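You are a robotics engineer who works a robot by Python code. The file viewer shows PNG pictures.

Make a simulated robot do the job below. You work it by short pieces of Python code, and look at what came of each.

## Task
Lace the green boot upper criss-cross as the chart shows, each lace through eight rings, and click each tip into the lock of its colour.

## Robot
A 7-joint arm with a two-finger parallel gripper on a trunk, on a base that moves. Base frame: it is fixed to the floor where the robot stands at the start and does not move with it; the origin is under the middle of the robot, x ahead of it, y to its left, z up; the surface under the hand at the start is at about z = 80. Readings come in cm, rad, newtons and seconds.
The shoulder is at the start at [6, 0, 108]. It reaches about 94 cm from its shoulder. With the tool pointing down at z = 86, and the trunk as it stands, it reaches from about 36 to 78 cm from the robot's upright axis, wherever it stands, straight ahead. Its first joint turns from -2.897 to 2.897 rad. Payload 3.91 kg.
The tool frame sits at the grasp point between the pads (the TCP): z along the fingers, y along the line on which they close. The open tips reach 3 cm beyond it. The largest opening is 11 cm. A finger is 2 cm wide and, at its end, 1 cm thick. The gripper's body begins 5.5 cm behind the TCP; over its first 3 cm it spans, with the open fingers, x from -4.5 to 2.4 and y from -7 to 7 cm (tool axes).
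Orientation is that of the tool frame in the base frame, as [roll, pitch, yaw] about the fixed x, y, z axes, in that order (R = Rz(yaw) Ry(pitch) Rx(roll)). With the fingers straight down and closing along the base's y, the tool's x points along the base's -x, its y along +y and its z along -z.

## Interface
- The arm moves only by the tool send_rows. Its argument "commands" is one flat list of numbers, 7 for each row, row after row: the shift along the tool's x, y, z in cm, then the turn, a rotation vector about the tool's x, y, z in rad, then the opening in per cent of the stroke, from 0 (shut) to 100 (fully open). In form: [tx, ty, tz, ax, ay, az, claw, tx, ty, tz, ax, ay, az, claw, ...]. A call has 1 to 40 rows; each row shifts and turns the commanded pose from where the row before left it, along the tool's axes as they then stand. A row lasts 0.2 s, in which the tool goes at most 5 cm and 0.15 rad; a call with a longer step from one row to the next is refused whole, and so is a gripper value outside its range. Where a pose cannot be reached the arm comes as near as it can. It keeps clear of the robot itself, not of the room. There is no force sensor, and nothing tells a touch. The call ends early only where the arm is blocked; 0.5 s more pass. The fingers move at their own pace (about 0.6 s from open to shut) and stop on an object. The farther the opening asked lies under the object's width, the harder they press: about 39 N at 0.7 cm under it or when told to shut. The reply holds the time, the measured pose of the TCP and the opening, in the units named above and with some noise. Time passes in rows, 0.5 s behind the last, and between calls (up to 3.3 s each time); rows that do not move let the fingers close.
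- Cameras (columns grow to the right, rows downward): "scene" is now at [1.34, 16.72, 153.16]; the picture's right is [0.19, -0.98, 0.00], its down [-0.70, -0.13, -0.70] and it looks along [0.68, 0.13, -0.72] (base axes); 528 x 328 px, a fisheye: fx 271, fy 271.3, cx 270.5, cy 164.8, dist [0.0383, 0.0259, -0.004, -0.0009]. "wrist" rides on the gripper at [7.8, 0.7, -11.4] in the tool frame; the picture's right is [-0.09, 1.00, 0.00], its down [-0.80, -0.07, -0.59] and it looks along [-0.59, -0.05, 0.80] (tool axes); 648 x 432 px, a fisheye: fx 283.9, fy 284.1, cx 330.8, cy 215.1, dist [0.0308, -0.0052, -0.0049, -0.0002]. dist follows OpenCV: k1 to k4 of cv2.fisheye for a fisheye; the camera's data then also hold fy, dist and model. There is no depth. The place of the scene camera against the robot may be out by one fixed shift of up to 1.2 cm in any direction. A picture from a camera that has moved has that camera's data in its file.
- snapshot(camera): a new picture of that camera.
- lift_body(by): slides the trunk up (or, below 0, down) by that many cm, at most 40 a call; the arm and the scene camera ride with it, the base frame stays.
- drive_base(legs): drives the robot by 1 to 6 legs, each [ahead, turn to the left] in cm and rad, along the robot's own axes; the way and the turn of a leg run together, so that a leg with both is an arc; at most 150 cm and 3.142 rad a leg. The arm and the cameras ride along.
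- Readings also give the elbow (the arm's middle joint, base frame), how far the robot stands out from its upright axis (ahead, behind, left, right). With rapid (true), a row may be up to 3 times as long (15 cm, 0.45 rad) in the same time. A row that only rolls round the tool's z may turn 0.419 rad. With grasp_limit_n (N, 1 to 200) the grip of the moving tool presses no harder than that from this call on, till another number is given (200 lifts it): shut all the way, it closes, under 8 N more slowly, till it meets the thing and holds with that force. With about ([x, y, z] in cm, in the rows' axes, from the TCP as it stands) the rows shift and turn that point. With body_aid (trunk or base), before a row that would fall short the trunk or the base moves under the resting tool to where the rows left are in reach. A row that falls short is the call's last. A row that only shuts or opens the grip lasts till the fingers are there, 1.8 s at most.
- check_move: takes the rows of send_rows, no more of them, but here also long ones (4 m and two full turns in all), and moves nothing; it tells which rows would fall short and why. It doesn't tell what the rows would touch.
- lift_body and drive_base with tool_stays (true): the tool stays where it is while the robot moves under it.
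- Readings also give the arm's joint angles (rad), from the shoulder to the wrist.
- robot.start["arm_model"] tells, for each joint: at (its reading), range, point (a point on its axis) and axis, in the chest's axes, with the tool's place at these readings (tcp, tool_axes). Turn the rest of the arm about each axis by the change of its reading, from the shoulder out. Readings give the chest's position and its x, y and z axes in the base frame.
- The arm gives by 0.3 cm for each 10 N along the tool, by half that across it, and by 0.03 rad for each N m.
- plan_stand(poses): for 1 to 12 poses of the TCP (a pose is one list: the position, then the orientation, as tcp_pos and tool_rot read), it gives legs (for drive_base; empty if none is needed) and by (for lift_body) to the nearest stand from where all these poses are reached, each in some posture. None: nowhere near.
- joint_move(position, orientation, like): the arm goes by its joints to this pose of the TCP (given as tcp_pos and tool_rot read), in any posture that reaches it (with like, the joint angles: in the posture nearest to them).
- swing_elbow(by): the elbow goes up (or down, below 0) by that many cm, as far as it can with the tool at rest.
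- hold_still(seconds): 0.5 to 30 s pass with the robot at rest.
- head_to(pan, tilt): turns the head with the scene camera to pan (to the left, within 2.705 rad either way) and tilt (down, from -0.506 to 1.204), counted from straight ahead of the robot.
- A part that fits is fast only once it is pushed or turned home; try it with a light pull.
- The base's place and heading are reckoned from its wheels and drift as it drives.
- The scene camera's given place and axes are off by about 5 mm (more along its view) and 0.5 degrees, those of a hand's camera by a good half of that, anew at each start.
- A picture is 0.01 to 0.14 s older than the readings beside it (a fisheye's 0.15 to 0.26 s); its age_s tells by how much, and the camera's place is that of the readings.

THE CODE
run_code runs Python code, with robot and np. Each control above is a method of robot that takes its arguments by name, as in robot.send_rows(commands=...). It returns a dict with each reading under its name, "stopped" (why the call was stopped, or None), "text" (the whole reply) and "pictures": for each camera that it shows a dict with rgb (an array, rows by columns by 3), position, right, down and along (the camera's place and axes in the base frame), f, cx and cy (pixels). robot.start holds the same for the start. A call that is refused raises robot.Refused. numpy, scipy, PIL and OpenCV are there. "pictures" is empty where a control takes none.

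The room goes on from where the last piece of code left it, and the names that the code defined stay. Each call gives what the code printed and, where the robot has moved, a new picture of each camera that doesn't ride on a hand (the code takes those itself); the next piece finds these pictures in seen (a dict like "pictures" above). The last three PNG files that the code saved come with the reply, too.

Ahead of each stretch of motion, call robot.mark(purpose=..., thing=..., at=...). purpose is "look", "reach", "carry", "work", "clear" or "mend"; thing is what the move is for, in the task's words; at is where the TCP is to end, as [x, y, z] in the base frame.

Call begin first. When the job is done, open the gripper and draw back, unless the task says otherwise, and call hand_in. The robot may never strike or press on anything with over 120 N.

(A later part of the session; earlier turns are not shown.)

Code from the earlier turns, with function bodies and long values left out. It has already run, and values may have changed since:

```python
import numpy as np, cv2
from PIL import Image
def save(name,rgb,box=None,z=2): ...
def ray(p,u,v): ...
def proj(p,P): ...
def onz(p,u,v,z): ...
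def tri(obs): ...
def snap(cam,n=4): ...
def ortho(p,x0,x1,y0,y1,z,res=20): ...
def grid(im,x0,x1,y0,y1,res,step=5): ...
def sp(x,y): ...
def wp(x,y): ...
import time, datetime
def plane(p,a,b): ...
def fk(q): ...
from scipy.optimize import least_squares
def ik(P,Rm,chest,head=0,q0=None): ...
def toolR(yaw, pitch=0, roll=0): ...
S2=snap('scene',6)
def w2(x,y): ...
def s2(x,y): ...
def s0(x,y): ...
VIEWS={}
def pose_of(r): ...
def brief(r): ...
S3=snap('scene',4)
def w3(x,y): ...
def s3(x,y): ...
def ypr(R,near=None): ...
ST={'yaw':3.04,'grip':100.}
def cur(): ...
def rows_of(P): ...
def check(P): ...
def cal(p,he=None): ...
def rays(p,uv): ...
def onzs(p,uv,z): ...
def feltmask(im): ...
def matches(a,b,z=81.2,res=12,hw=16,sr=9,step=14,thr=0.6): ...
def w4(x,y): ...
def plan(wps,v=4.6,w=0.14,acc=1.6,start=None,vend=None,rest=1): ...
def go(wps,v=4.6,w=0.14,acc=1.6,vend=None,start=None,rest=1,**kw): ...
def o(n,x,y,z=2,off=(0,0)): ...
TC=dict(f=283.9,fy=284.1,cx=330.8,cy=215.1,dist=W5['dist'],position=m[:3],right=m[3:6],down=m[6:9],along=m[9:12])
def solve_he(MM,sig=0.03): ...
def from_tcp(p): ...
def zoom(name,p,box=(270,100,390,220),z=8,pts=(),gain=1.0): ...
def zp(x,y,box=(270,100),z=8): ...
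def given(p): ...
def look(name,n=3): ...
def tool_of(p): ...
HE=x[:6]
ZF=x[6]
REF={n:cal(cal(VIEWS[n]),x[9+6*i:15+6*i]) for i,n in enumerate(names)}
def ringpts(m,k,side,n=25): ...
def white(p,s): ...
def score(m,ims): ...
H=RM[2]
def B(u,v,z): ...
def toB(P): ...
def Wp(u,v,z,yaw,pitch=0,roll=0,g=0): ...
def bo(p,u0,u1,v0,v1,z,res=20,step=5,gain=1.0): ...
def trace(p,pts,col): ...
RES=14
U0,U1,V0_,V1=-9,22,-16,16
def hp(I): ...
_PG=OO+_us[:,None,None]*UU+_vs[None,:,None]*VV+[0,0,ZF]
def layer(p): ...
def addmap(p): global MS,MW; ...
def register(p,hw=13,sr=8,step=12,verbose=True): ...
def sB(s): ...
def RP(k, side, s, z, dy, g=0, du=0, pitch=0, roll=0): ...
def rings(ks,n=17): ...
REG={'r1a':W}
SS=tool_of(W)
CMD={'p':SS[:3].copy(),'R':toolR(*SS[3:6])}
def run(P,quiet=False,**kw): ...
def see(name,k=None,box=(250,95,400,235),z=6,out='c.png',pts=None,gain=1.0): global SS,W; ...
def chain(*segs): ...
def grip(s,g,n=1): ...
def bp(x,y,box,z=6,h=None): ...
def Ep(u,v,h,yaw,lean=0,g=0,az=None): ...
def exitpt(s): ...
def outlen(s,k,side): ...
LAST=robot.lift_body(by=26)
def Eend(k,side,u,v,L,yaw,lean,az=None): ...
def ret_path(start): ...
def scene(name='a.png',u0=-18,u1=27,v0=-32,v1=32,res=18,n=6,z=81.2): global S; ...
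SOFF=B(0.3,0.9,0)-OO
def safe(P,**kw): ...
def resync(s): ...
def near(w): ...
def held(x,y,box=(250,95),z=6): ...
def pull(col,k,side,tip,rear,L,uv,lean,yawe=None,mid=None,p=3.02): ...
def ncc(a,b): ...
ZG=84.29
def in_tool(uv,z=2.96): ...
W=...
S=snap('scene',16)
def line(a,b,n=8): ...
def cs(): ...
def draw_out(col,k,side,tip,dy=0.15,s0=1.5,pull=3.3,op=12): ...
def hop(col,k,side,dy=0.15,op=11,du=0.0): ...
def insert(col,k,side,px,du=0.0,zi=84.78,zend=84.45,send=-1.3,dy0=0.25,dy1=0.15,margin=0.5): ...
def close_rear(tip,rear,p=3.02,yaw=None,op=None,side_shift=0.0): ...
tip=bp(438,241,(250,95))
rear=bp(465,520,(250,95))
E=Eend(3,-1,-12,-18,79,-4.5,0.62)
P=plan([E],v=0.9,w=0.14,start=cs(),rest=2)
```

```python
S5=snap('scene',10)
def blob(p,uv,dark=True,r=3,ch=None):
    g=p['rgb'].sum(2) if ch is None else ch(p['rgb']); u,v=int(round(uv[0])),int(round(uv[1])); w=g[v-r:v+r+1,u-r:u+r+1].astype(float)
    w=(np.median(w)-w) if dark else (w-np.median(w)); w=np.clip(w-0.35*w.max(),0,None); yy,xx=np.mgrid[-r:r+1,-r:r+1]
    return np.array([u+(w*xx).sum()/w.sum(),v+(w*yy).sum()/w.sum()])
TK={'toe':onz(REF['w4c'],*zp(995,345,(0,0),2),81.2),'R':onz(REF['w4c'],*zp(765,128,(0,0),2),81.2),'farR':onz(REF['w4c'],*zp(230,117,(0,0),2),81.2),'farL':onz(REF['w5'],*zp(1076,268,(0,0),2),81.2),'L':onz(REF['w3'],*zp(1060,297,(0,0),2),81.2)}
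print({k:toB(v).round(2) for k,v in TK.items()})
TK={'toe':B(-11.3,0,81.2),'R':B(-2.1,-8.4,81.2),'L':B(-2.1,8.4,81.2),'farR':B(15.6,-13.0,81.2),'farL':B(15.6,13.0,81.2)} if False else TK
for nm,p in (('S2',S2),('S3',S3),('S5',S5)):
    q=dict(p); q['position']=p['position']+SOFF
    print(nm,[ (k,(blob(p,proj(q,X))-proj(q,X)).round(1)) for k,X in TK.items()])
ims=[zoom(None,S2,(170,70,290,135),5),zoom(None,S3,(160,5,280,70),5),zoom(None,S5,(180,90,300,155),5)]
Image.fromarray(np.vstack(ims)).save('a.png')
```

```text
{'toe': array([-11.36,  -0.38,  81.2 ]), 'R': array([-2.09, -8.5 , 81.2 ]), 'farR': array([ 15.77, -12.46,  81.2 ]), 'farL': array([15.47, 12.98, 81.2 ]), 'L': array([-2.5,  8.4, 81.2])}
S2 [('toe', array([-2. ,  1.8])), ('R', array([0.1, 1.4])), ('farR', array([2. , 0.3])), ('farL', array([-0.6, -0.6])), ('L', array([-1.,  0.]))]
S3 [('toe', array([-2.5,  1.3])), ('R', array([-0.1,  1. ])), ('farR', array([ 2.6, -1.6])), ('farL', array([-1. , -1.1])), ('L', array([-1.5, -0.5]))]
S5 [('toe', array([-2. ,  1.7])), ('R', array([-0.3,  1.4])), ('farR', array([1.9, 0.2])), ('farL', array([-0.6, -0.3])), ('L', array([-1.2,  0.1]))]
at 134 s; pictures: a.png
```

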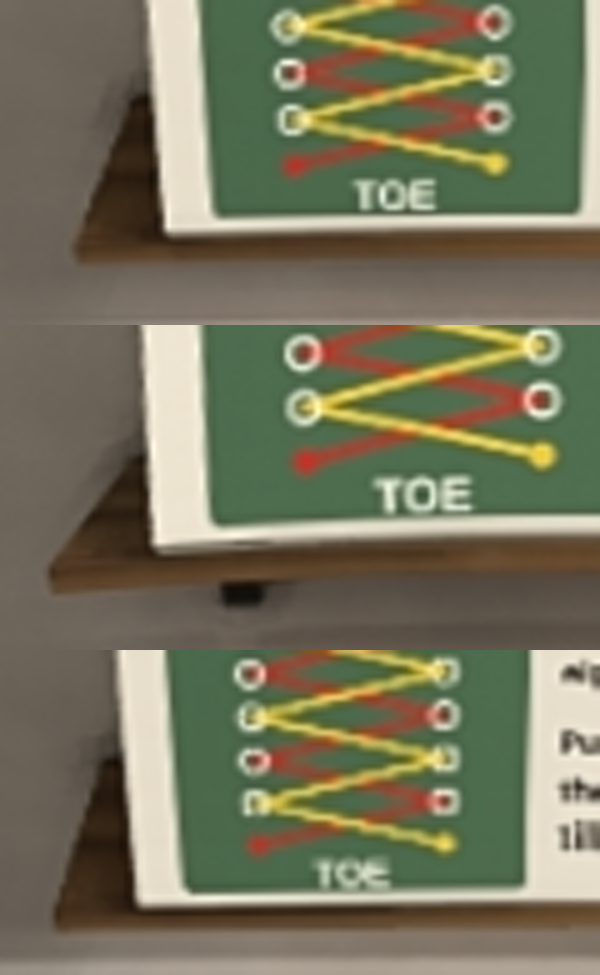

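```python
Sraw={'S2':S2,'S3':S3,'S5':S5}
TK={'toe':B(-11.36,0,81.2),'R':B(-2.3,-8.45,81.2),'L':B(-2.3,8.45,81.2),'farR':B(15.62,-12.72,81.2),'farL':B(15.62,12.72,81.2)}
q5=dict(S5); q5['position']=S5['position']+SOFF
known=[('S5',TK[k],proj(q5,B(u,v,81.2))) for k,(u,v) in {'toe':(-11.95,0.2),'R':(-2.55,-8.35),'L':(-2.6,8.7),'farR':(16.0,-13.1),'farL':(16.05,13.25)}.items()]
known+=[('S3',TK['toe'],np.array(s3(722,580)[1:])),('S3',TK['farL'],np.array(s3(597,374)[1:])),('S3',TK['L'],np.array(s3(630,498)[1:])),('S2',TK['toe'],np.array(s2(712,660)[1:])),('S2',TK['farL'],np.array(s2(609,472)[1:])),('S2',TK['farR'],np.array(s2(803,467)[1:]))]
def a2(x,y): return np.array(zp(x,y,(170,70),5))
def a3(x,y): return np.array(zp(x,y-325,(160,5),5))
def a5(x,y): return np.array(zp(x,y-650,(180,90),5))
unk={'corner':([('S2',a2(77,262)),('S3',a3(52,591)),('S5',a5(56,928))],(1269,630)),'red':([('S2',a2(294,166)),('S3',a3(306,463)),('S5',a5(260,846))],(1176,768)),'yel':([('S2',a2(496,163)),('S3',a3(543,455)),('S5',a5(445,843))],(1021,832))}
def f(x):
    cams={k:cal(p,x[:6]) for k,p in Sraw.items()}; r=[(proj(cams[n],X)-uv)/0.4 for n,X,uv in known]
    for i,(k,(ob,wv)) in enumerate(unk.items()):
        X=x[6+3*i:9+3*i]; r+=[(proj(cams[n],X)-uv)/0.3 for n,uv in ob]+[(proj(REF['w2'],X)-zp(*wv,(0,0),2))/0.7]
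    return np.r_[np.concatenate(r),x[:3]/1.2,x[3:6]/0.009]
s=least_squares(f,np.r_[np.zeros(6),66,47,111,66,35,116,65,25,116],x_scale='jac'); SHE=s.x[:6]
sd=np.sqrt(np.diag(np.linalg.inv(s.jac.T@s.jac)))
print(SHE,np.sqrt(np.mean(s.fun**2)),toB(s.x[6:].reshape(3,3)),sd[6:])
c5=cal(S5,SHE); zs=s.x[8]
for uv in [(230,144.9),(300,144.0),(380,144.3),(440,146)]: print(toB(onz(c5,*uv,zs)))
def scene(name='a.png',u0=-18,u1=27,v0=-32,v1=32,res=18,n=6,z=81.3):
    global S
    S=cal(snap('scene',n),SHE); im=bo(S,u0,u1,v0,v1,z,res,5,1.25); Image.fromarray(im).save(name)
zoom('b.png',c5,(180,100,500,170),4,[B(toB(s.x[6:9])[0],v,zs) for v in range(-45,28,3)])
```

```text
[-0.603 -0.699  1.755 -0.009 -0.002 -0.002] 1.1726858984673563 [[ 12.898  25.814 111.424]
 [ 13.863  14.045 116.164]
 [ 13.982   4.255 116.163]] [0.138 0.094 0.093 0.129 0.072 0.072 0.142 0.059 0.067]
[ 12.88   14.805 111.424]
[ 13.108  -4.229 111.424]
[ 13.236 -27.451 111.424]
[ 12.982 -48.08  111.424]
at 134 s; pictures: b.png
```

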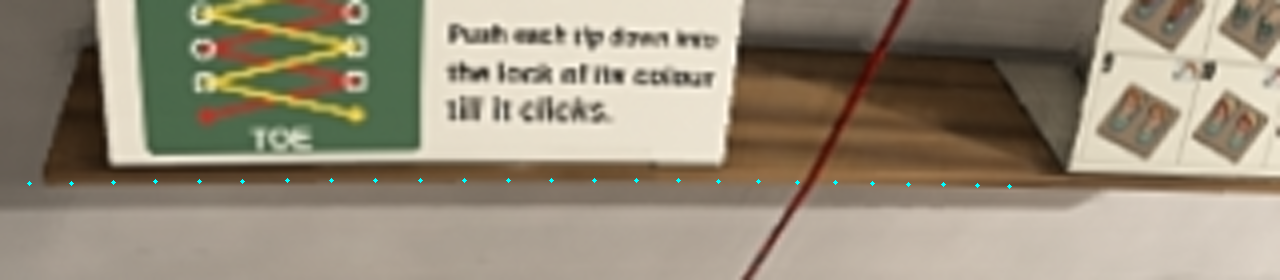

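```python
def boxpts(x,y,z): return np.array([[a,b,c] for a in np.linspace(*x,3) for b in np.linspace(*y,3) for c in np.linspace(*z,3)])
HAND=np.vstack([np.c_[boxpts((-4.5,2.8),(-7,7),(-11.5,-5.5)),np.zeros(27)],np.c_[boxpts((-1,1),(-2.5,2.5),(-5.5,3.2)),np.zeros(27)],[[7.8,0.7,-11.4,2.4],[0,0,-13.5,4.5],[0,0,-16,4.5],[0,0,-20.5,3.9]]])
def dobs(Pb):
    def bx(lo,hi): return np.linalg.norm(np.maximum(np.maximum(np.array(lo)-Pb,Pb-np.array(hi)),0),axis=-1)
    return np.minimum.reduce([bx((12.9,-120,111.4),(30,25.8,113.4)),bx((13.2,-20,113),(30,21,150)),bx((13.2,-90,113),(30,-42,150)),27.0-Pb[...,0]])
def clearance(P,cz=None,verbose=True,q=None,every=1):
    ch=np.array([4.52,15.42,LAST['chest position'][2] if cz is None else cz]); q=np.array(LAST['joint angles']) if q is None else q; worst=(99,)
    for i,s in list(enumerate(P))[::every]:
        R=toolR(*s[3:6]); dh=(dobs(toB(s[:3]+HAND[:,:3]@R.T))-HAND[:,3]).min()
        q,e,pts=ik(s[:3],R,ch,-0.1013,q); t=np.linspace(0,1,13)[:,None]
        da=(dobs(toB(pts[5]+(pts[4]-pts[5])*t))-np.interp(t[:,0],[0,0.15,1],[3.9,4.5,5.3])).min(); de=dobs(toB(pts[3]))-8.5
        m=min(dh,da,de)
        if m<worst[0]: worst=(round(m,2),i,'hand',round(dh,2),'arm',round(da,2),'ikerr',round(e,2),sB(s))
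    if verbose: print('  clearance',worst)
    return worst[0]
def safe(P,minc=0.7,**kw):
    r=check(P); c=clearance(P)
    if 'every row is in reach' in r['text'] and c>=minc: return run(P,**kw)
    print('NOT RUN'); return False
y1=-1.5*np.pi-0.15
pts=[(-18,-21,62,-4.6,0.35),(-16,-29,52,-4.7,0.15),(-6,-31,41,y1,0),(3,-29.5,30,y1,0),(4.2,-21,17,y1,0),(5.2,-14,5,y1,0)]
robot.mark(purpose='mend',thing='lay the red lace out and set its tip down to free the hand for the misplaced strand',at=list(B(6.3,-7.8,84.38)))
P=plan([Ep(*p) for p in pts]+[Wp(6.0,-9.8,85.0,y1),Wp(6.3,-7.8,84.42,y1)],start=cs(),rest=2)
if safe(P):
    ST['yaw']+=2*np.pi
    see('red4s'); scene()
```

```text
every row is in reach
  clearance (np.float64(1.19), 18, 'hand', np.float64(1.19), 'arm', np.float64(4.92), 'ikerr', np.float64(0.0), array([  4.374, -19.835, 100.741,  -4.862,   0.   ,   0.   ,   0.   ]))
t 139.2 tcp [55.69, 13.99, 84.51] rot [3.142, 0.009, 1.325] w 0.46 q [-0.145, 0.88, -0.068, 1.969, 0.145, 0.3, 1.676] chest z 116.14 stop None
   rows 26 err [-0.21 -0.34  0.09] [-4 -9  0]
  reg n 98 shift [0.03 0.27 0.16] rot [ 0.5 -0.6 -1.2] px 0.1
  tool [ 6.199 -7.97  84.55   1.419 -0.01   0.001  0.   ] w 0.46 vs cmd [-0.1  -0.17  0.13] [ -1. -10.   1.]
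at 139 s; pictures: scene, c.png, a.png
```

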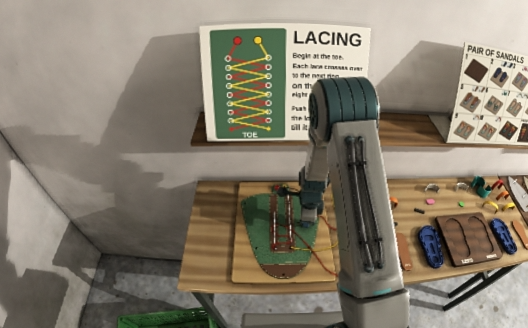

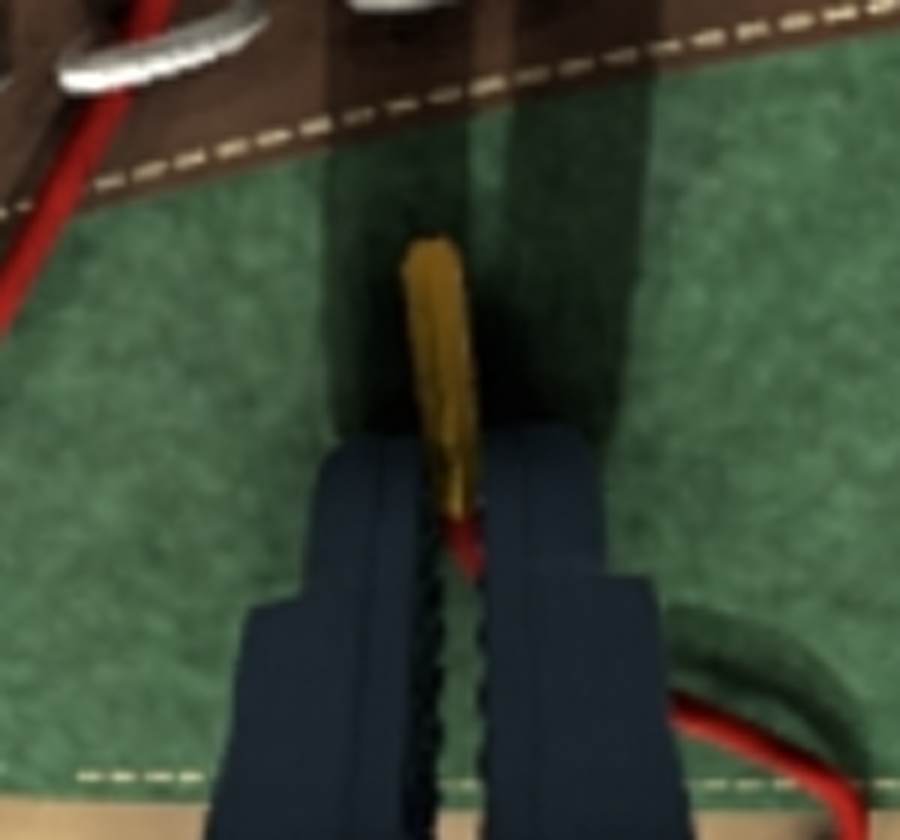

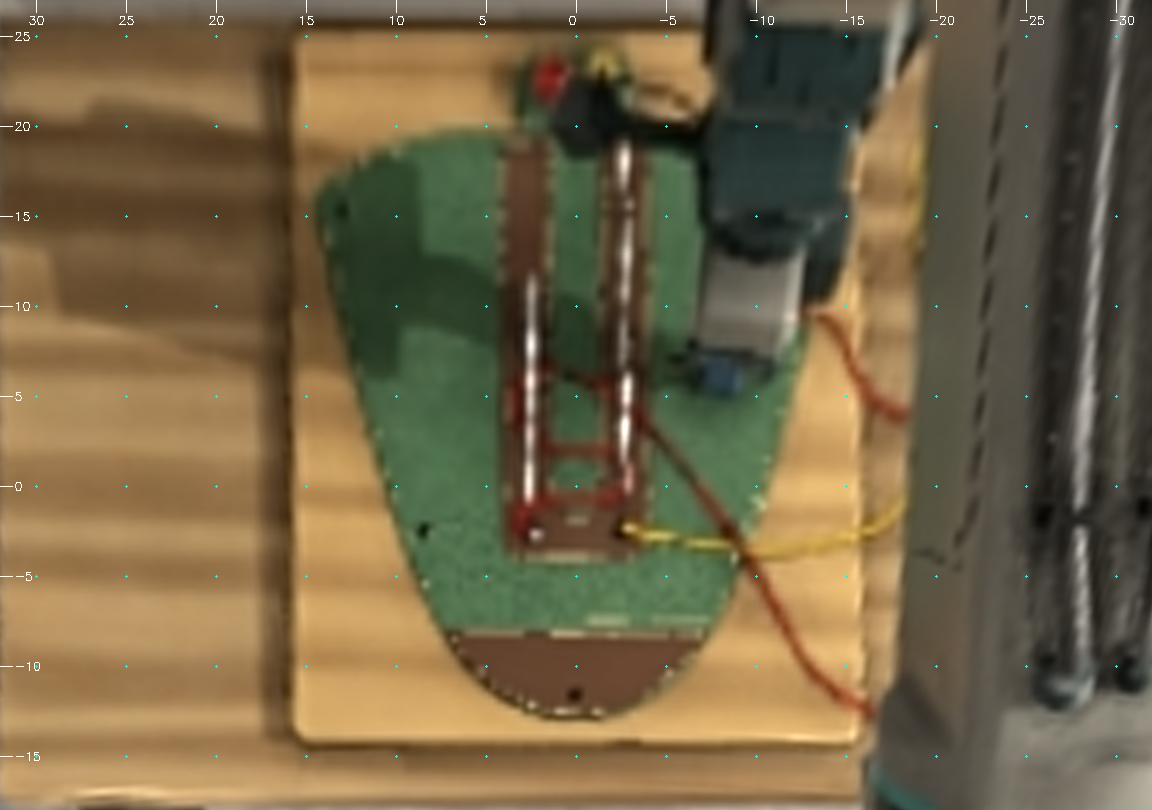

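```python
addmap(W); resync(SS)
s=SS.copy(); e=s.copy(); e[2]=84.45
O=np.vstack([s,e,np.r_[e[:6],11],np.r_[e[:6],11]])
robot.mark(purpose='mend',thing='red strand that lies round the third left ring',at=list(B(6.1,0.9,ZG)))
C=plan([Wp(6.2,-7.8,86.4,1.42,0,0,11),Wp(6.2,-3,87.0,1.42,0,0,11),Wp(6.1,0.9,86.1,1.4,0,0,12)],v=2.5,start=O[-1],rest=2)
if safe(chain(O,C)):
    see('fix4',3,box=(240,110,400,250)); Image.fromarray(bo(W,-2,12,-8,8,81.3,55,1)).save('a.png')
```

```text
every row is in reach
  clearance (np.float64(3.4), 6, 'hand', np.float64(3.86), 'arm', np.float64(3.4), 'ikerr', np.float64(0.0), array([ 6.21 , -4.409, 86.961,  1.42 ,  0.   ,  0.   , 11.   ]))
t 141.7 tcp [56.67, 23.09, 86.13] rot [-3.137, -0.001, 1.312] w 1.24 q [-0.339, 0.857, -0.073, 1.929, 0.164, 0.365, 1.866] chest z 115.97 stop None
   rows 11 err [0.17 0.07 0.03] [4 1 5]
  reg n 126 shift [-0.02  0.21 -0.01] rot [-0.9 -0.2 -2.2] px 0.22
  tool [ 6.142  1.296 86.107  1.404  0.001  0.005 12.   ] w 1.24 vs cmd [0.04 0.4  0.01] [4. 1. 5.]
at 142 s; pictures: scene, c.png, a.png
```

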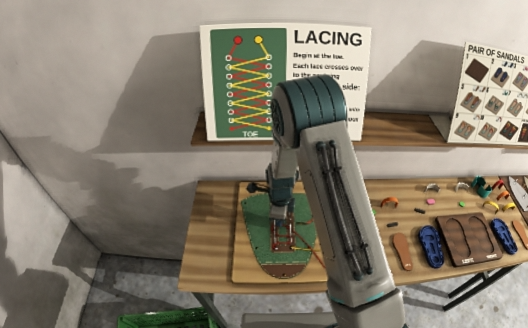

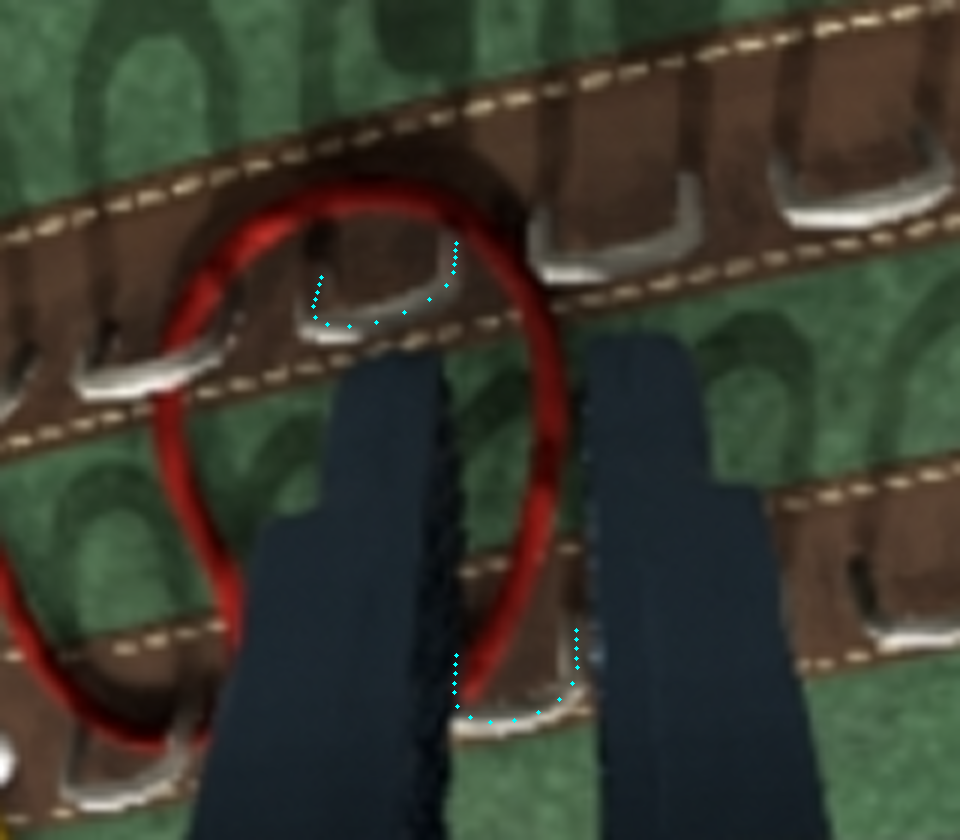

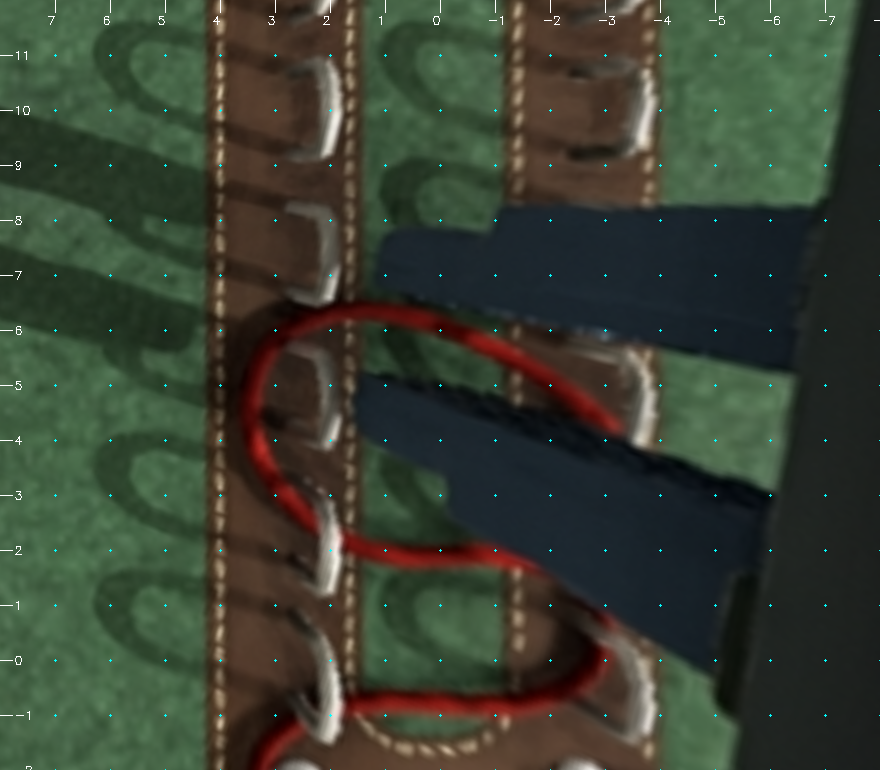

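```python
t0=time.time()
keys=['w2','w3','w4c','w5','w6','w7','r1a','r1c','r1d','r2a','red2c','red2d','red2g','red3a','fix1','fix2','fix3','red3p','red3c','red3d','red4s','fix4']
POSE={n:(REF[n] if n in REF else REG[n]) for n in keys}
def pairmatch(La,Lb,pa,pb,hw=13,sr=6,step=20):
    (ha,ma,wa),(hb,mb,wb)=La,Lb; m=cv2.boxFilter((ma&mb).astype(np.float32),-1,(2*hw+1,2*hw+1)); out=[]
    for i in range(hw+sr,ha.shape[0]-hw-sr,step):
        for j in range(hw+sr,ha.shape[1]-hw-sr,step):
            if m[i,j]<0.98: continue
            c=cv2.matchTemplate(hb[i-hw-sr:i+hw+sr+1,j-hw-sr:j+hw+sr+1],ha[i-hw:i+hw+1,j-hw:j+hw+1],cv2.TM_CCOEFF_NORMED)
            k,l=np.unravel_index(c.argmax(),c.shape)
            if c[k,l]<0.62 or k in(0,2*sr) or l in(0,2*sr): continue
            dk=0.5*(c[k-1,l]-c[k+1,l])/(c[k-1,l]-2*c[k,l]+c[k+1,l]); dl=0.5*(c[k,l-1]-c[k,l+1])/(c[k,l-1]-2*c[k,l]+c[k,l+1])
            out.append(np.r_[proj(pa,_PG[i,j]),proj(pb,B(U1-(i+k-sr+dk)/RES,V1-(j+l-sr+dl)/RES,ZF))])
    return np.array(out)
from scipy.sparse import lil_matrix
def global_ba(keys,POSE):
    LY={n:layer(POSE[n]) for n in keys}; PM={}
    for i,a in enumerate(keys):
        for b in keys[i+1:]:
            m=pairmatch(LY[a],LY[b],POSE[a],POSE[b])
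            if len(m)>=4: PM[a,b]=m[np.linspace(0,len(m)-1,min(len(m),30)).astype(int)]
    idx={n:7+6*i for i,n in enumerate(keys)}
    def f(x):
        cams={n:cal(cal(VIEWS[n],x[:6]),x[idx[n]:idx[n]+6]) for n in keys}; pv=x[7:].reshape(-1,6); tc=cal(TC,x[:6])
        r=[(onzs(cams[a],m[:,:2],x[6])-onzs(cams[b],m[:,2:],x[6]))[:,:2].ravel()/0.04 for (a,b),m in PM.items()]
        return np.r_[np.concatenate(r),(x[:3]-HE[:3])/0.02,(x[3:6]-HE[3:])/0.002,(pv[:,:3]/0.09).ravel(),(pv[:,3:]/0.002).ravel()]
    x0=np.r_[HE,ZF,np.zeros(6*len(keys))]; N=len(f(x0)); Sp=lil_matrix((N,len(x0)),dtype=int); r=0
    for (a,b),m in PM.items():
        n=2*len(m); Sp[r:r+n,:7]=1; Sp[r:r+n,idx[a]:idx[a]+6]=1; Sp[r:r+n,idx[b]:idx[b]+6]=1; r+=n
    Sp[r:,:]=0
    for i in range(6): Sp[r+i,i]=1
    r+=6
    for off in (0,3):
        for i in range(len(keys)):
            for c in range(3): Sp[r,7+6*i+off+c]=1; r+=1
    from scipy.optimize._numdiff import approx_derivative, group_columns
    Sp=Sp.tocsr(); g=group_columns(Sp)
    s=least_squares(f,x0,jac=lambda x:approx_derivative(f,x,method='2-point',abs_step=1e-6,sparsity=(Sp,g)).toarray(),loss='soft_l1',x_scale='jac',max_nfev=15)
    print('pairs',len(PM),'rms',np.sqrt(np.mean(s.fun**2)).round(2),'he',s.x[:3],s.x[3:6]*1000,'z',s.x[6])
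    out={n:cal(cal(VIEWS[n],s.x[:6]),s.x[idx[n]:idx[n]+6]) for n in keys}
    for n in keys: print(n,(toB(out[n]['position'])-toB(POSE[n]['position'])).round(2),s.x[idx[n]:idx[n]+3].round(2),(s.x[idx[n]+3:idx[n]+6]*1000).round(1))
    return s.x,out
xg,NEW=global_ba(keys,POSE); print(time.time()-t0)
```

```text
pairs 184 rms 0.28 he [ 0.156 -0.359 -0.428] [-3.896  5.584 -0.089] z 81.0404907756742
w2 [-0.09  0.06 -0.08] [ 0.05 -0.21  0.03] [-1.4  1.1  1.1]
w3 [-0.03 -0.   -0.04] [-0.05  0.06  0.02] [-1.  -1.6 -0.1]
w4c [-0.03 -0.05 -0.04] [ 0.    0.03 -0.03] [ 0.2 -0.4  1.3]
w5 [ 0.02 -0.08  0.03] [0.02 0.02 0.11] [-1.3  0.5  0.1]
w6 [ 0.01 -0.04  0.07] [ 0.13  0.07 -0.05] [ 0.5 -0.6 -1.7]
w7 [ 0.03 -0.06  0.07] [ 0.02  0.   -0.13] [ 0.1 -3.5 -1.9]
r1a [-0.04 -0.04 -0.06] [ 0.07 -0.15  0.04] [-0.4  0.2  1. ]
r1c [-0.03 -0.05 -0.05] [-0.07  0.09  0.  ] [-0.2  0.7  0.7]
r1d [-0.04 -0.02 -0.05] [-0.09 -0.02  0.08] [ 2.8 -1.2  1. ]
r2a [ 0.01 -0.08 -0.04] [ 0.07 -0.17  0.01] [-1.9 -1.  -0. ]
red2c [-0.   -0.06 -0.06] [ 0.07 -0.09  0.01] [ 0.2  0.3 -0.8]
red2d [-0.03 -0.06 -0.07] [-0.07 -0.11 -0.09] [-0.5  1.7  2.2]
red2g [-0.01 -0.14 -0.01] [0.02 0.08 0.04] [ 3.8 -2.5 -1.1]
red3a [-0.02 -0.04 -0.05] [ 0.01  0.04 -0.01] [-1.6  0.7  0.2]
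fix1 [-0.04 -0.03 -0.06] [-0.03 -0.07 -0.13] [ 1.7 -0.  -0.5]
fix2 [-0.02 -0.05 -0.05] [-0.01 -0.07  0.04] [ 0.7  2.2 -3.9]
fix3 [-0.02 -0.04 -0.05] [ 0.    0.14 -0.08] [ 1.   1.4 -0.1]
red3p [-0.03 -0.06 -0.05] [ 0.04 -0.06 -0.13] [ 0.5 -1.1 -4.8]
red3c [-0.04 -0.05 -0.05] [ 0.11 -0.02 -0.02] [ 0.4 -0.8  0.3]
red3d [-0.02 -0.06 -0.05] [ 0.   -0.02 -0.03] [ 0.1 -1.4  1.4]
red4s [-0.01 -0.06 -0.06] [-0.06 -0.07 -0.19] [0.3 1.  0. ]
fix4 [-0.02 -0.05 -0.06] [-0.1  -0.12 -0.01] [-1.9  1.5 -0.3]
195.41365957260132
at 142 s; pictures: none, as the robot has not moved
```

```python
resync(SS)
A=plan([Wp(6.2,0.85,ZG+0.03,1.42,0,0,12)],v=1.0,start=SS,rest=2)
G=grip(A[-1],0,2)
C=plan([Wp(6.1,0.9,86.3,1.44),Wp(5.4,0.8,87.1,1.52),Wp(3.95,0.4,86.5,1.72)],v=1.0,start=G[-1],rest=2)
run(chain(A,G,C)); see('fix5',3,box=(240,80,420,240))
```

```text
t 145.5 tcp [54.3, 22.5, 86.24] rot [3.133, -0.002, 1.629] w 0.27 q [-0.288, 0.82, -0.017, 2.019, 0.047, 0.295, 1.642] chest z 115.97 stop None
   rows 15 err [-0.01 -0.22 -0.26] [ 1  2 -9]
  reg n 141 shift [ 0.1   0.16 -0.01] rot [ 0.5 -3.6  4.9] px 0.22
  tool [ 3.981  0.348 86.311  1.713  0.004 -0.006  0.   ] w 0.27 vs cmd [ 0.03 -0.05 -0.19] [-7.  4. -6.]
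at 145 s; pictures: scene, c.png
```

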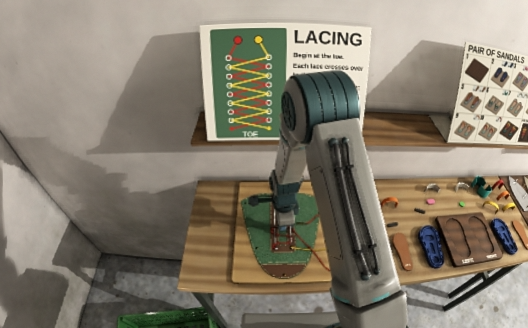

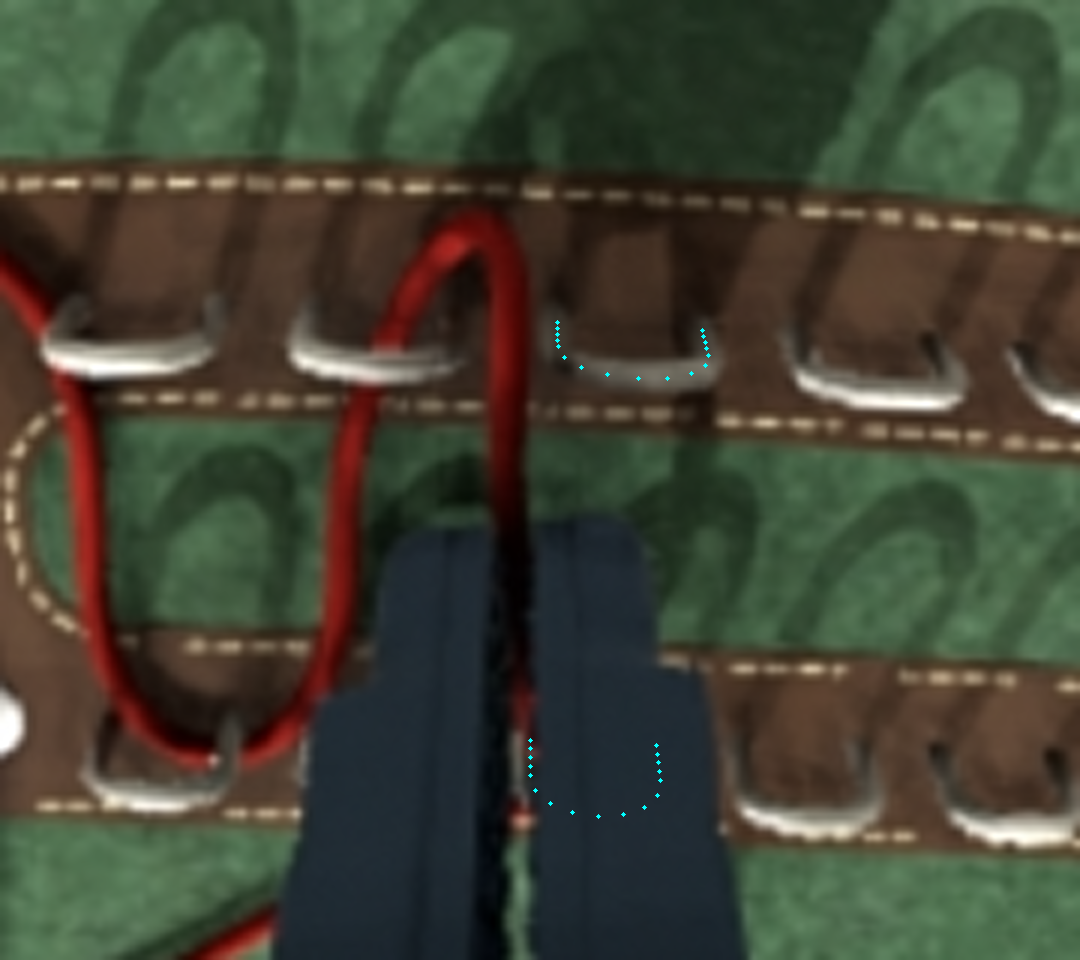

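```python
resync(SS)
A=plan([Wp(4.05,0.05,85.2,1.74),Wp(4.15,-0.35,84.45,1.74)],v=1.0,start=SS,rest=2)
O=grip(A[-1],9,2)
C=plan([Wp(4.15,-0.35,86.0,1.74,0,0,9),Wp(4.8,-2.5,87.1,1.65,0,0,13)],v=1.6,start=O[-1],rest=2)
run(chain(A,O,C)); see('fix6',None,box=(220,60,440,256),z=5); scene()
```

```text
t 148.6 tcp [55.07, 19.43, 86.99] rot [-3.138, -0.004, 1.566] w 1.43 q [-0.225, 0.808, -0.024, 2.007, 0.066, 0.33, 1.618] chest z 115.97 stop None
   rows 13 err [ 0.18 -0.32 -0.11] [8 4 4]
  reg n 122 shift [0.04 0.2  0.09] rot [-0.2 -1.   0.2] px 0.14
  tool [ 4.98  -2.548 87.093  1.656  0.002  0.003 13.   ] w 1.43 vs cmd [ 0.18 -0.05 -0.01] [6. 2. 3.]
at 149 s; pictures: scene, c.png, a.png
```

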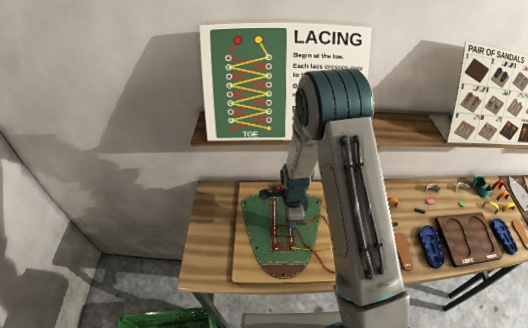

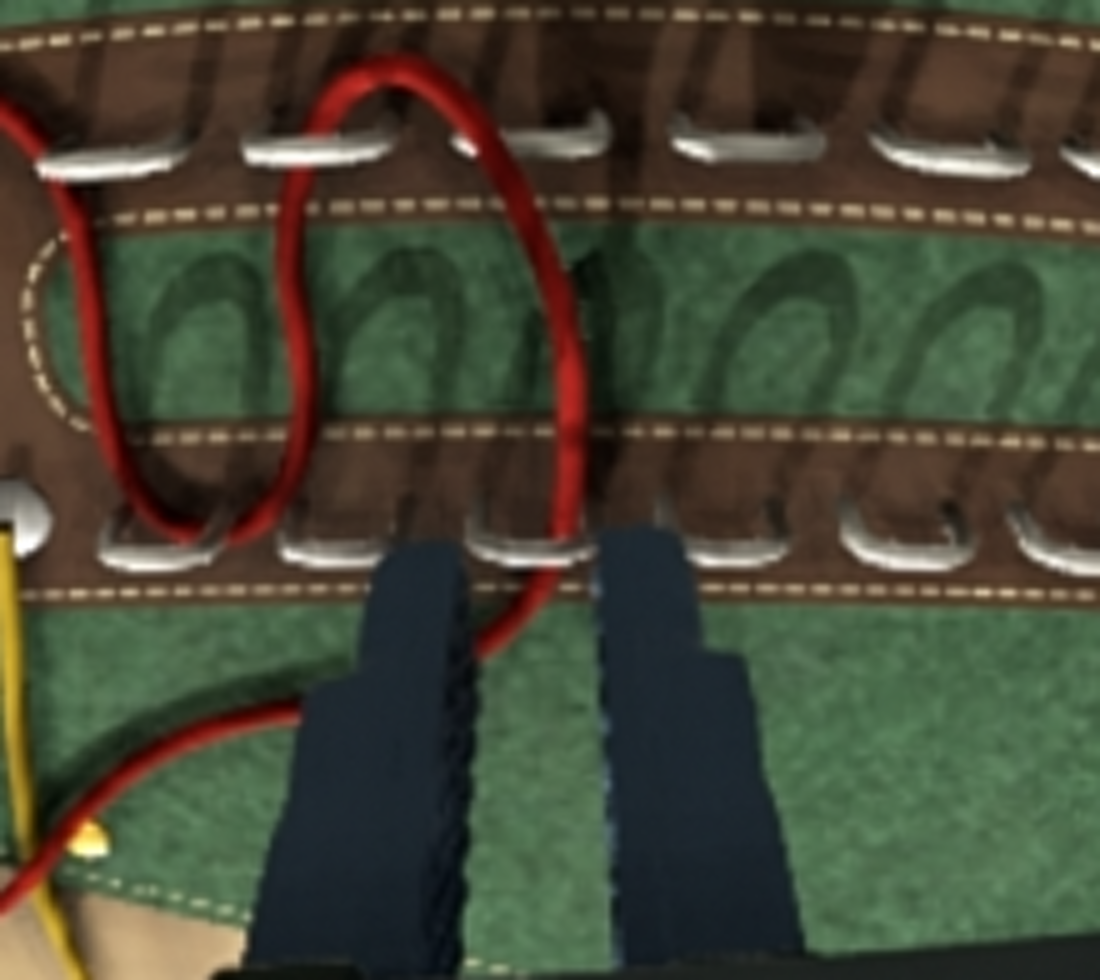

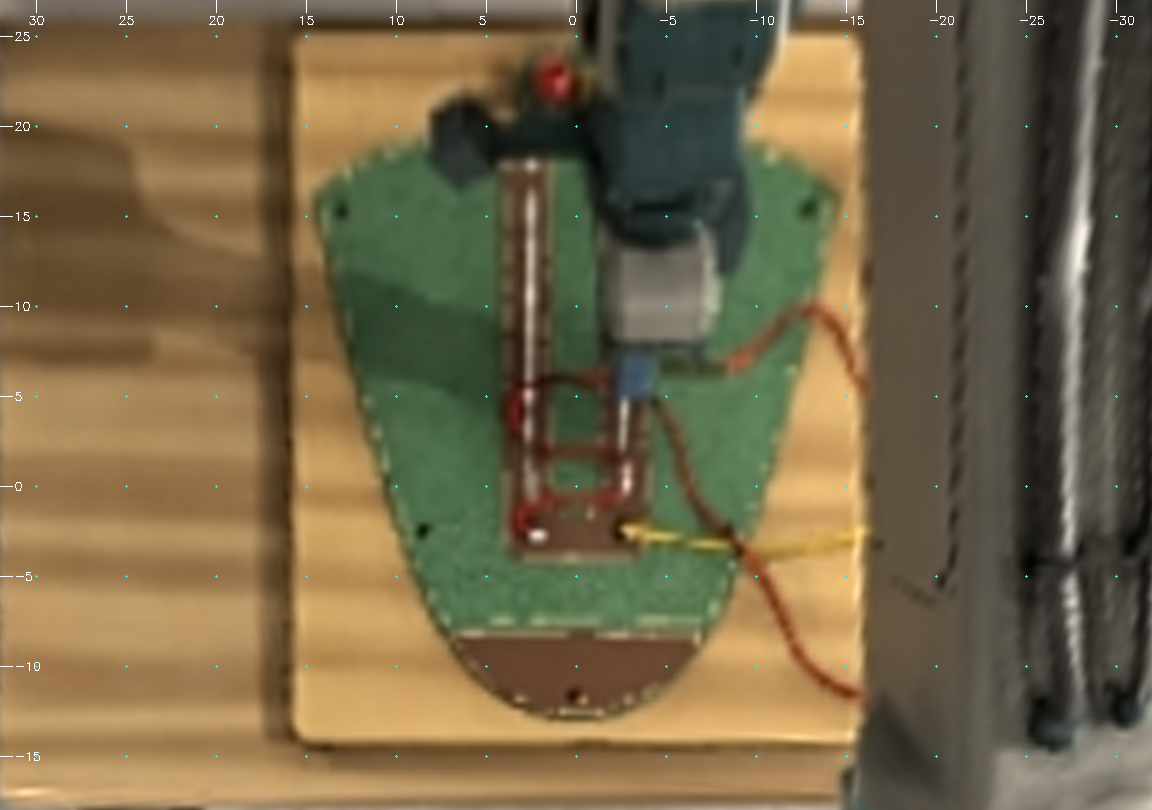

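```python
robot.mark(purpose='reach',thing='red lace tip',at=list(B(6.25,-8,ZG)))
go([Wp(5.9,-6.2,86.6,1.53,0,0,17),Wp(6.25,-8.0,85.0,1.47,0,0,19)],v=2.5,start=cs(),rest=2)
see('red4p')
```

```text
t 150.1 tcp [56.08, 13.84, 85.02] rot [-3.135, -0.003, 1.387] w 2.13 q [-0.113, 0.866, -0.044, 1.967, 0.124, 0.316, 1.623] chest z 115.97 stop None
   rows 6 err [ 0.25 -0.3   0.02] [9 3 7]
  reg n 100 shift [-0.02  0.22 -0.  ] rot [ 0.   0.4 -1.7] px 0.09
  tool [ 6.433 -8.025 85.043  1.477  0.005  0.006 19.   ] w 2.13 vs cmd [ 0.18 -0.02  0.04] [7. 5. 6.]
at 150 s; pictures: scene, c.png
```

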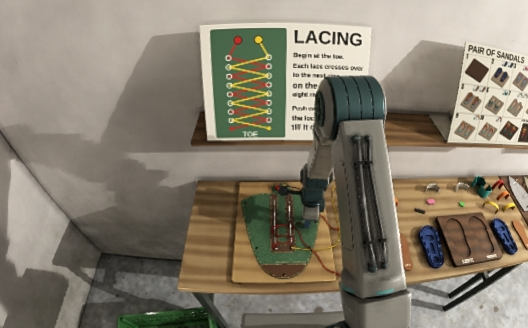

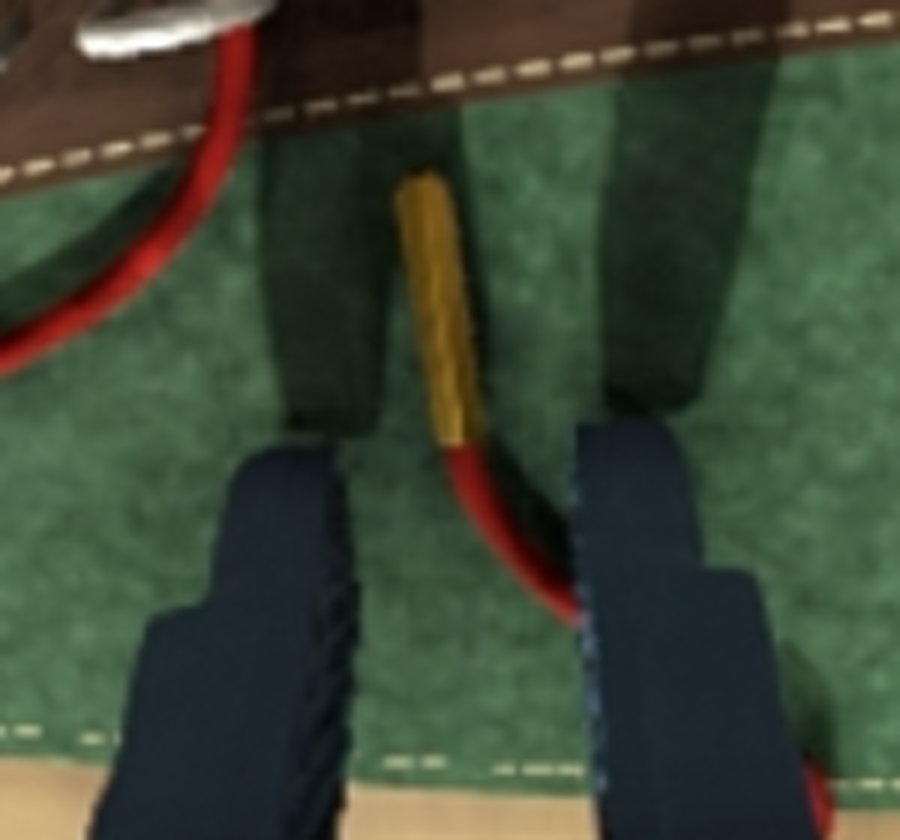

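```python
tip=bp(421,172,(250,95)); rear=bp(455,446,(250,95)); print(tip,rear)
A=close_rear(tip,rear); run(A,quiet=True)
robot.mark(purpose='carry',thing='red lace tip to the fourth left ring',at=list(RP(4,1,-3.6,86.6,0.25)[:3]))
P=plan([Wp(5.6,-7.2,86.3,1.45),Wp(5.4,-3.8,87.0,1.35),RP(4,1,-3.6,86.6,0.27)],v=2.5,start=cs(),rest=2)
if safe(P): see('red4a',4); scene()
```

```text
[ 6.658 -4.672 81.36 ] [ 6.431 -7.559 81.36 ]
grip at [ 6.421 -7.683 84.31   1.492  0.     0.    19.   ]
every row is in reach
  clearance (np.float64(3.22), 5, 'hand', np.float64(3.78), 'arm', np.float64(3.22), 'ikerr', np.float64(0.0), array([ 6.54 , -0.87 , 86.6  ,  1.301,  0.   ,  0.   ,  0.   ]))
t 154.2 tcp [56.53, 21.0, 86.42] rot [3.137, 0.004, 1.21] w 0.44 q [-0.323, 0.843, -0.103, 1.946, 0.202, 0.358, 1.894] chest z 115.97 stop None
   rows 7 err [-0.24 -0.21 -0.18] [ 1 -4 -5]
  reg n 132 shift [ 0.05  0.29 -0.06] rot [-1.1 -0.3 -1.1] px 0.1
  tool [ 6.431 -0.811 86.448  1.302 -0.005 -0.005  0.   ] w 0.44 vs cmd [-0.11  0.06 -0.15] [ 1. -5. -5.]
at 154 s; pictures: scene, c.png, a.png
```

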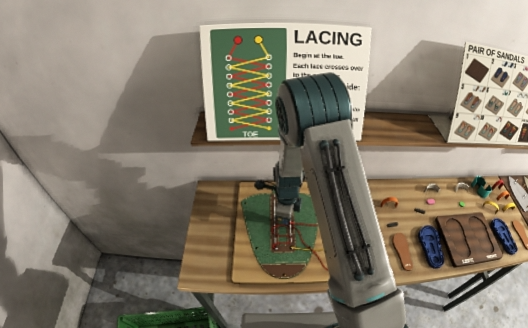

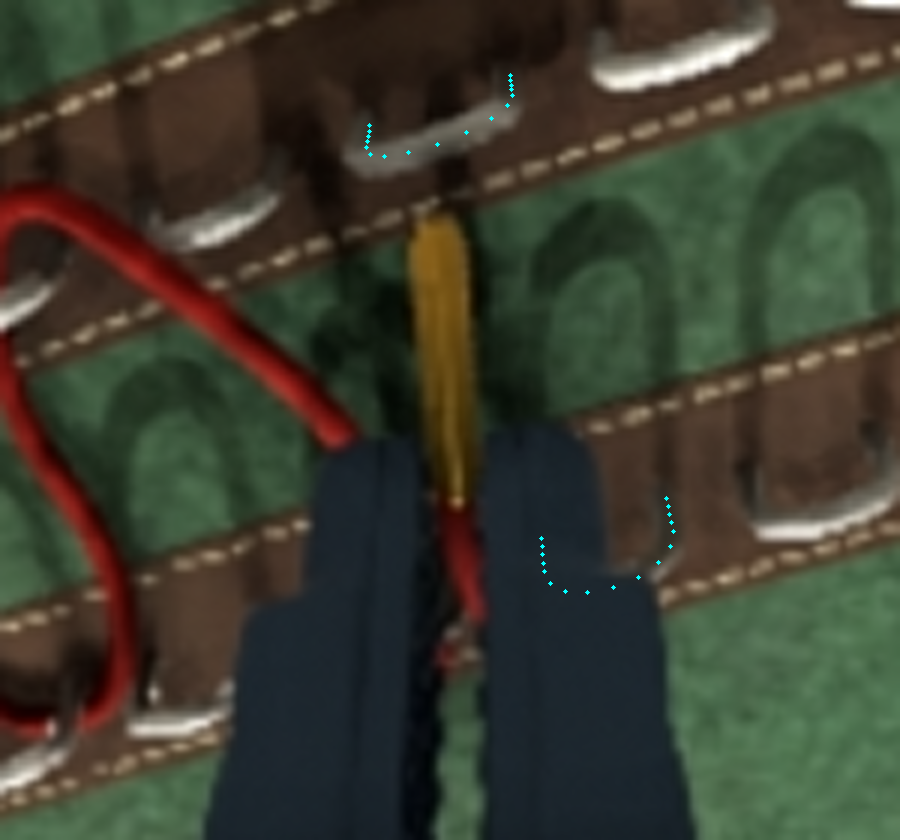

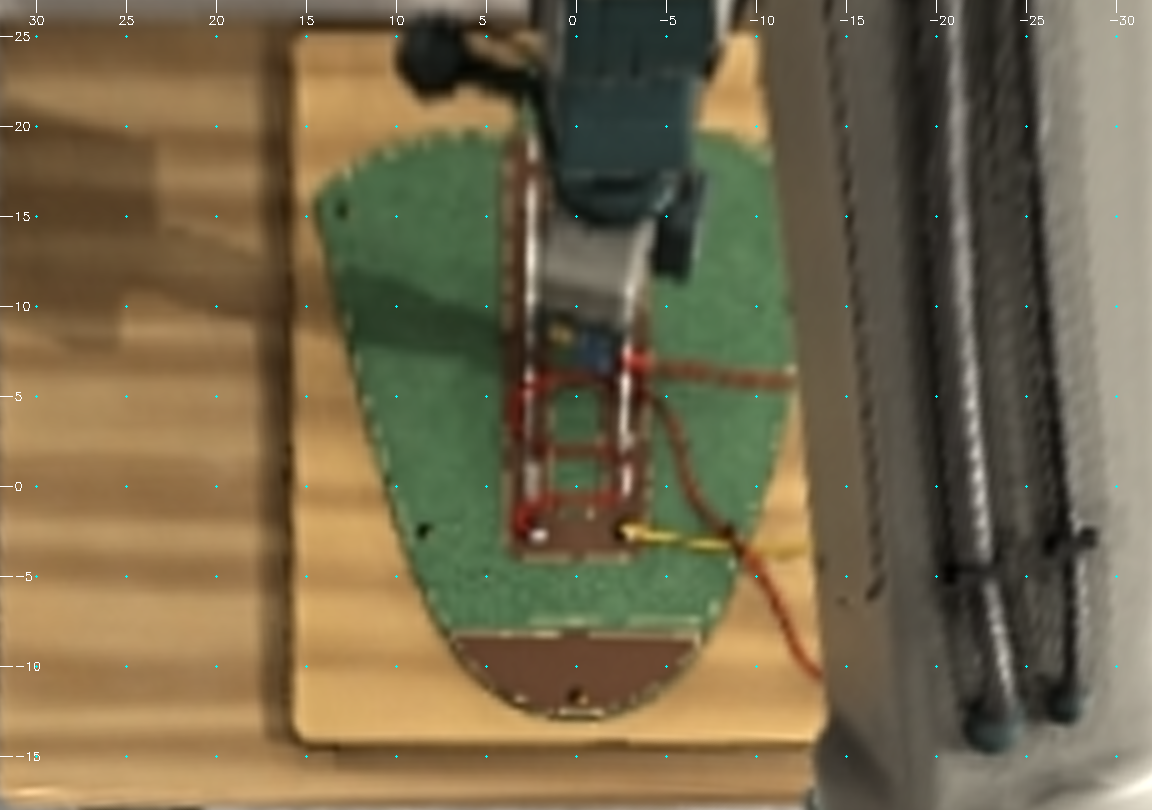

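```python
t=held(437,213)
insert('red',4,1,t[0],margin=0.45)
```

```text
held tip [3.182 0.081 2.96 ]
t 155.7 tcp [57.77, 23.08, 84.52] rot [3.14, -0.002, 1.329] w 0.44 q [-0.335, 0.906, -0.077, 1.88, 0.175, 0.36, 1.838] chest z 115.97 stop None
   rows 7 err [ 0.03 -0.24  0.07] [ 0  2 -2]
  reg n 97 shift [ 0.12  0.09 -0.01] rot [-0.3 -1.7 -1.2] px 0.17
  tool [ 7.356  1.247 84.489  1.418  0.003 -0.     0.   ] w 0.44 vs cmd [ 0.05 -0.07  0.04] [-3.  3. -0.]
at 156 s; pictures: scene, c.png
```

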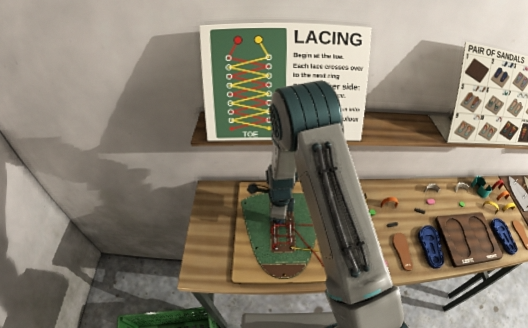

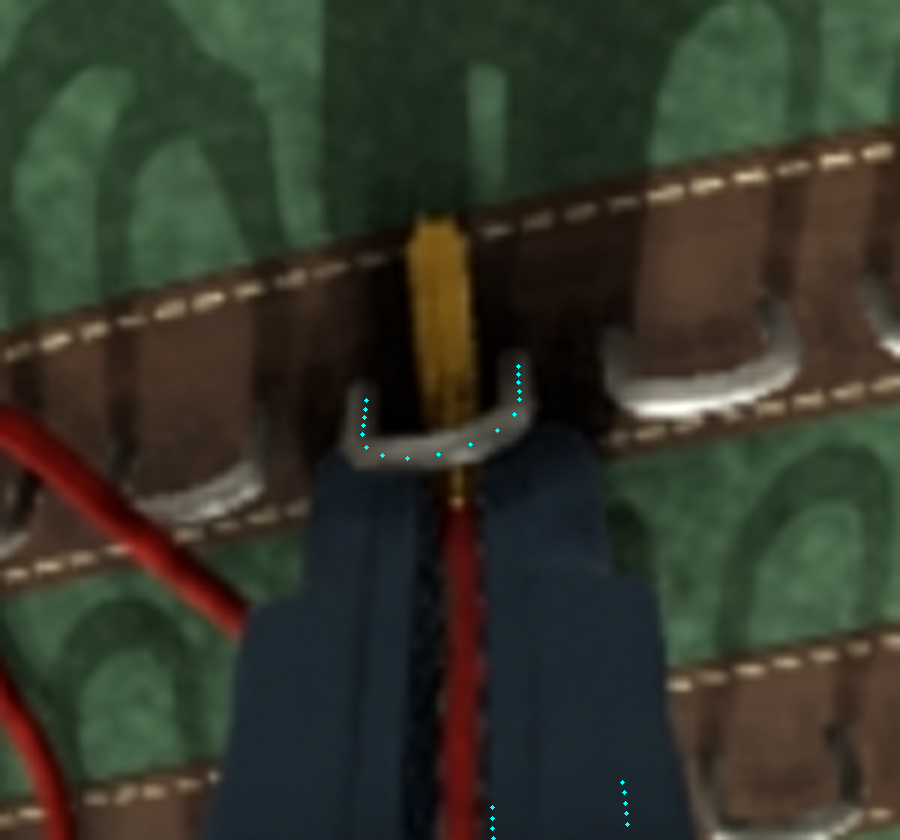

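```python
hop('red',4,1)
```

```text
t 157.9 tcp [58.39, 25.77, 86.54] rot [-3.139, -0.001, 1.325] w 1.44 q [-0.4, 0.876, -0.096, 1.848, 0.187, 0.429, 1.88] chest z 115.97 stop None
   rows 9 err [-0.03 -0.31  0.09] [-4  1  3]
  reg n 120 shift [-0.03  0.2   0.  ] rot [-0.4 -1.2 -2.7] px 0.14
  tool [ 7.781  3.971 86.528  1.42   0.003  0.006 13.   ] w 1.44 vs cmd [ 0.05 -0.16  0.08] [-1.  3.  6.]
at 158 s; pictures: scene, c.png
```

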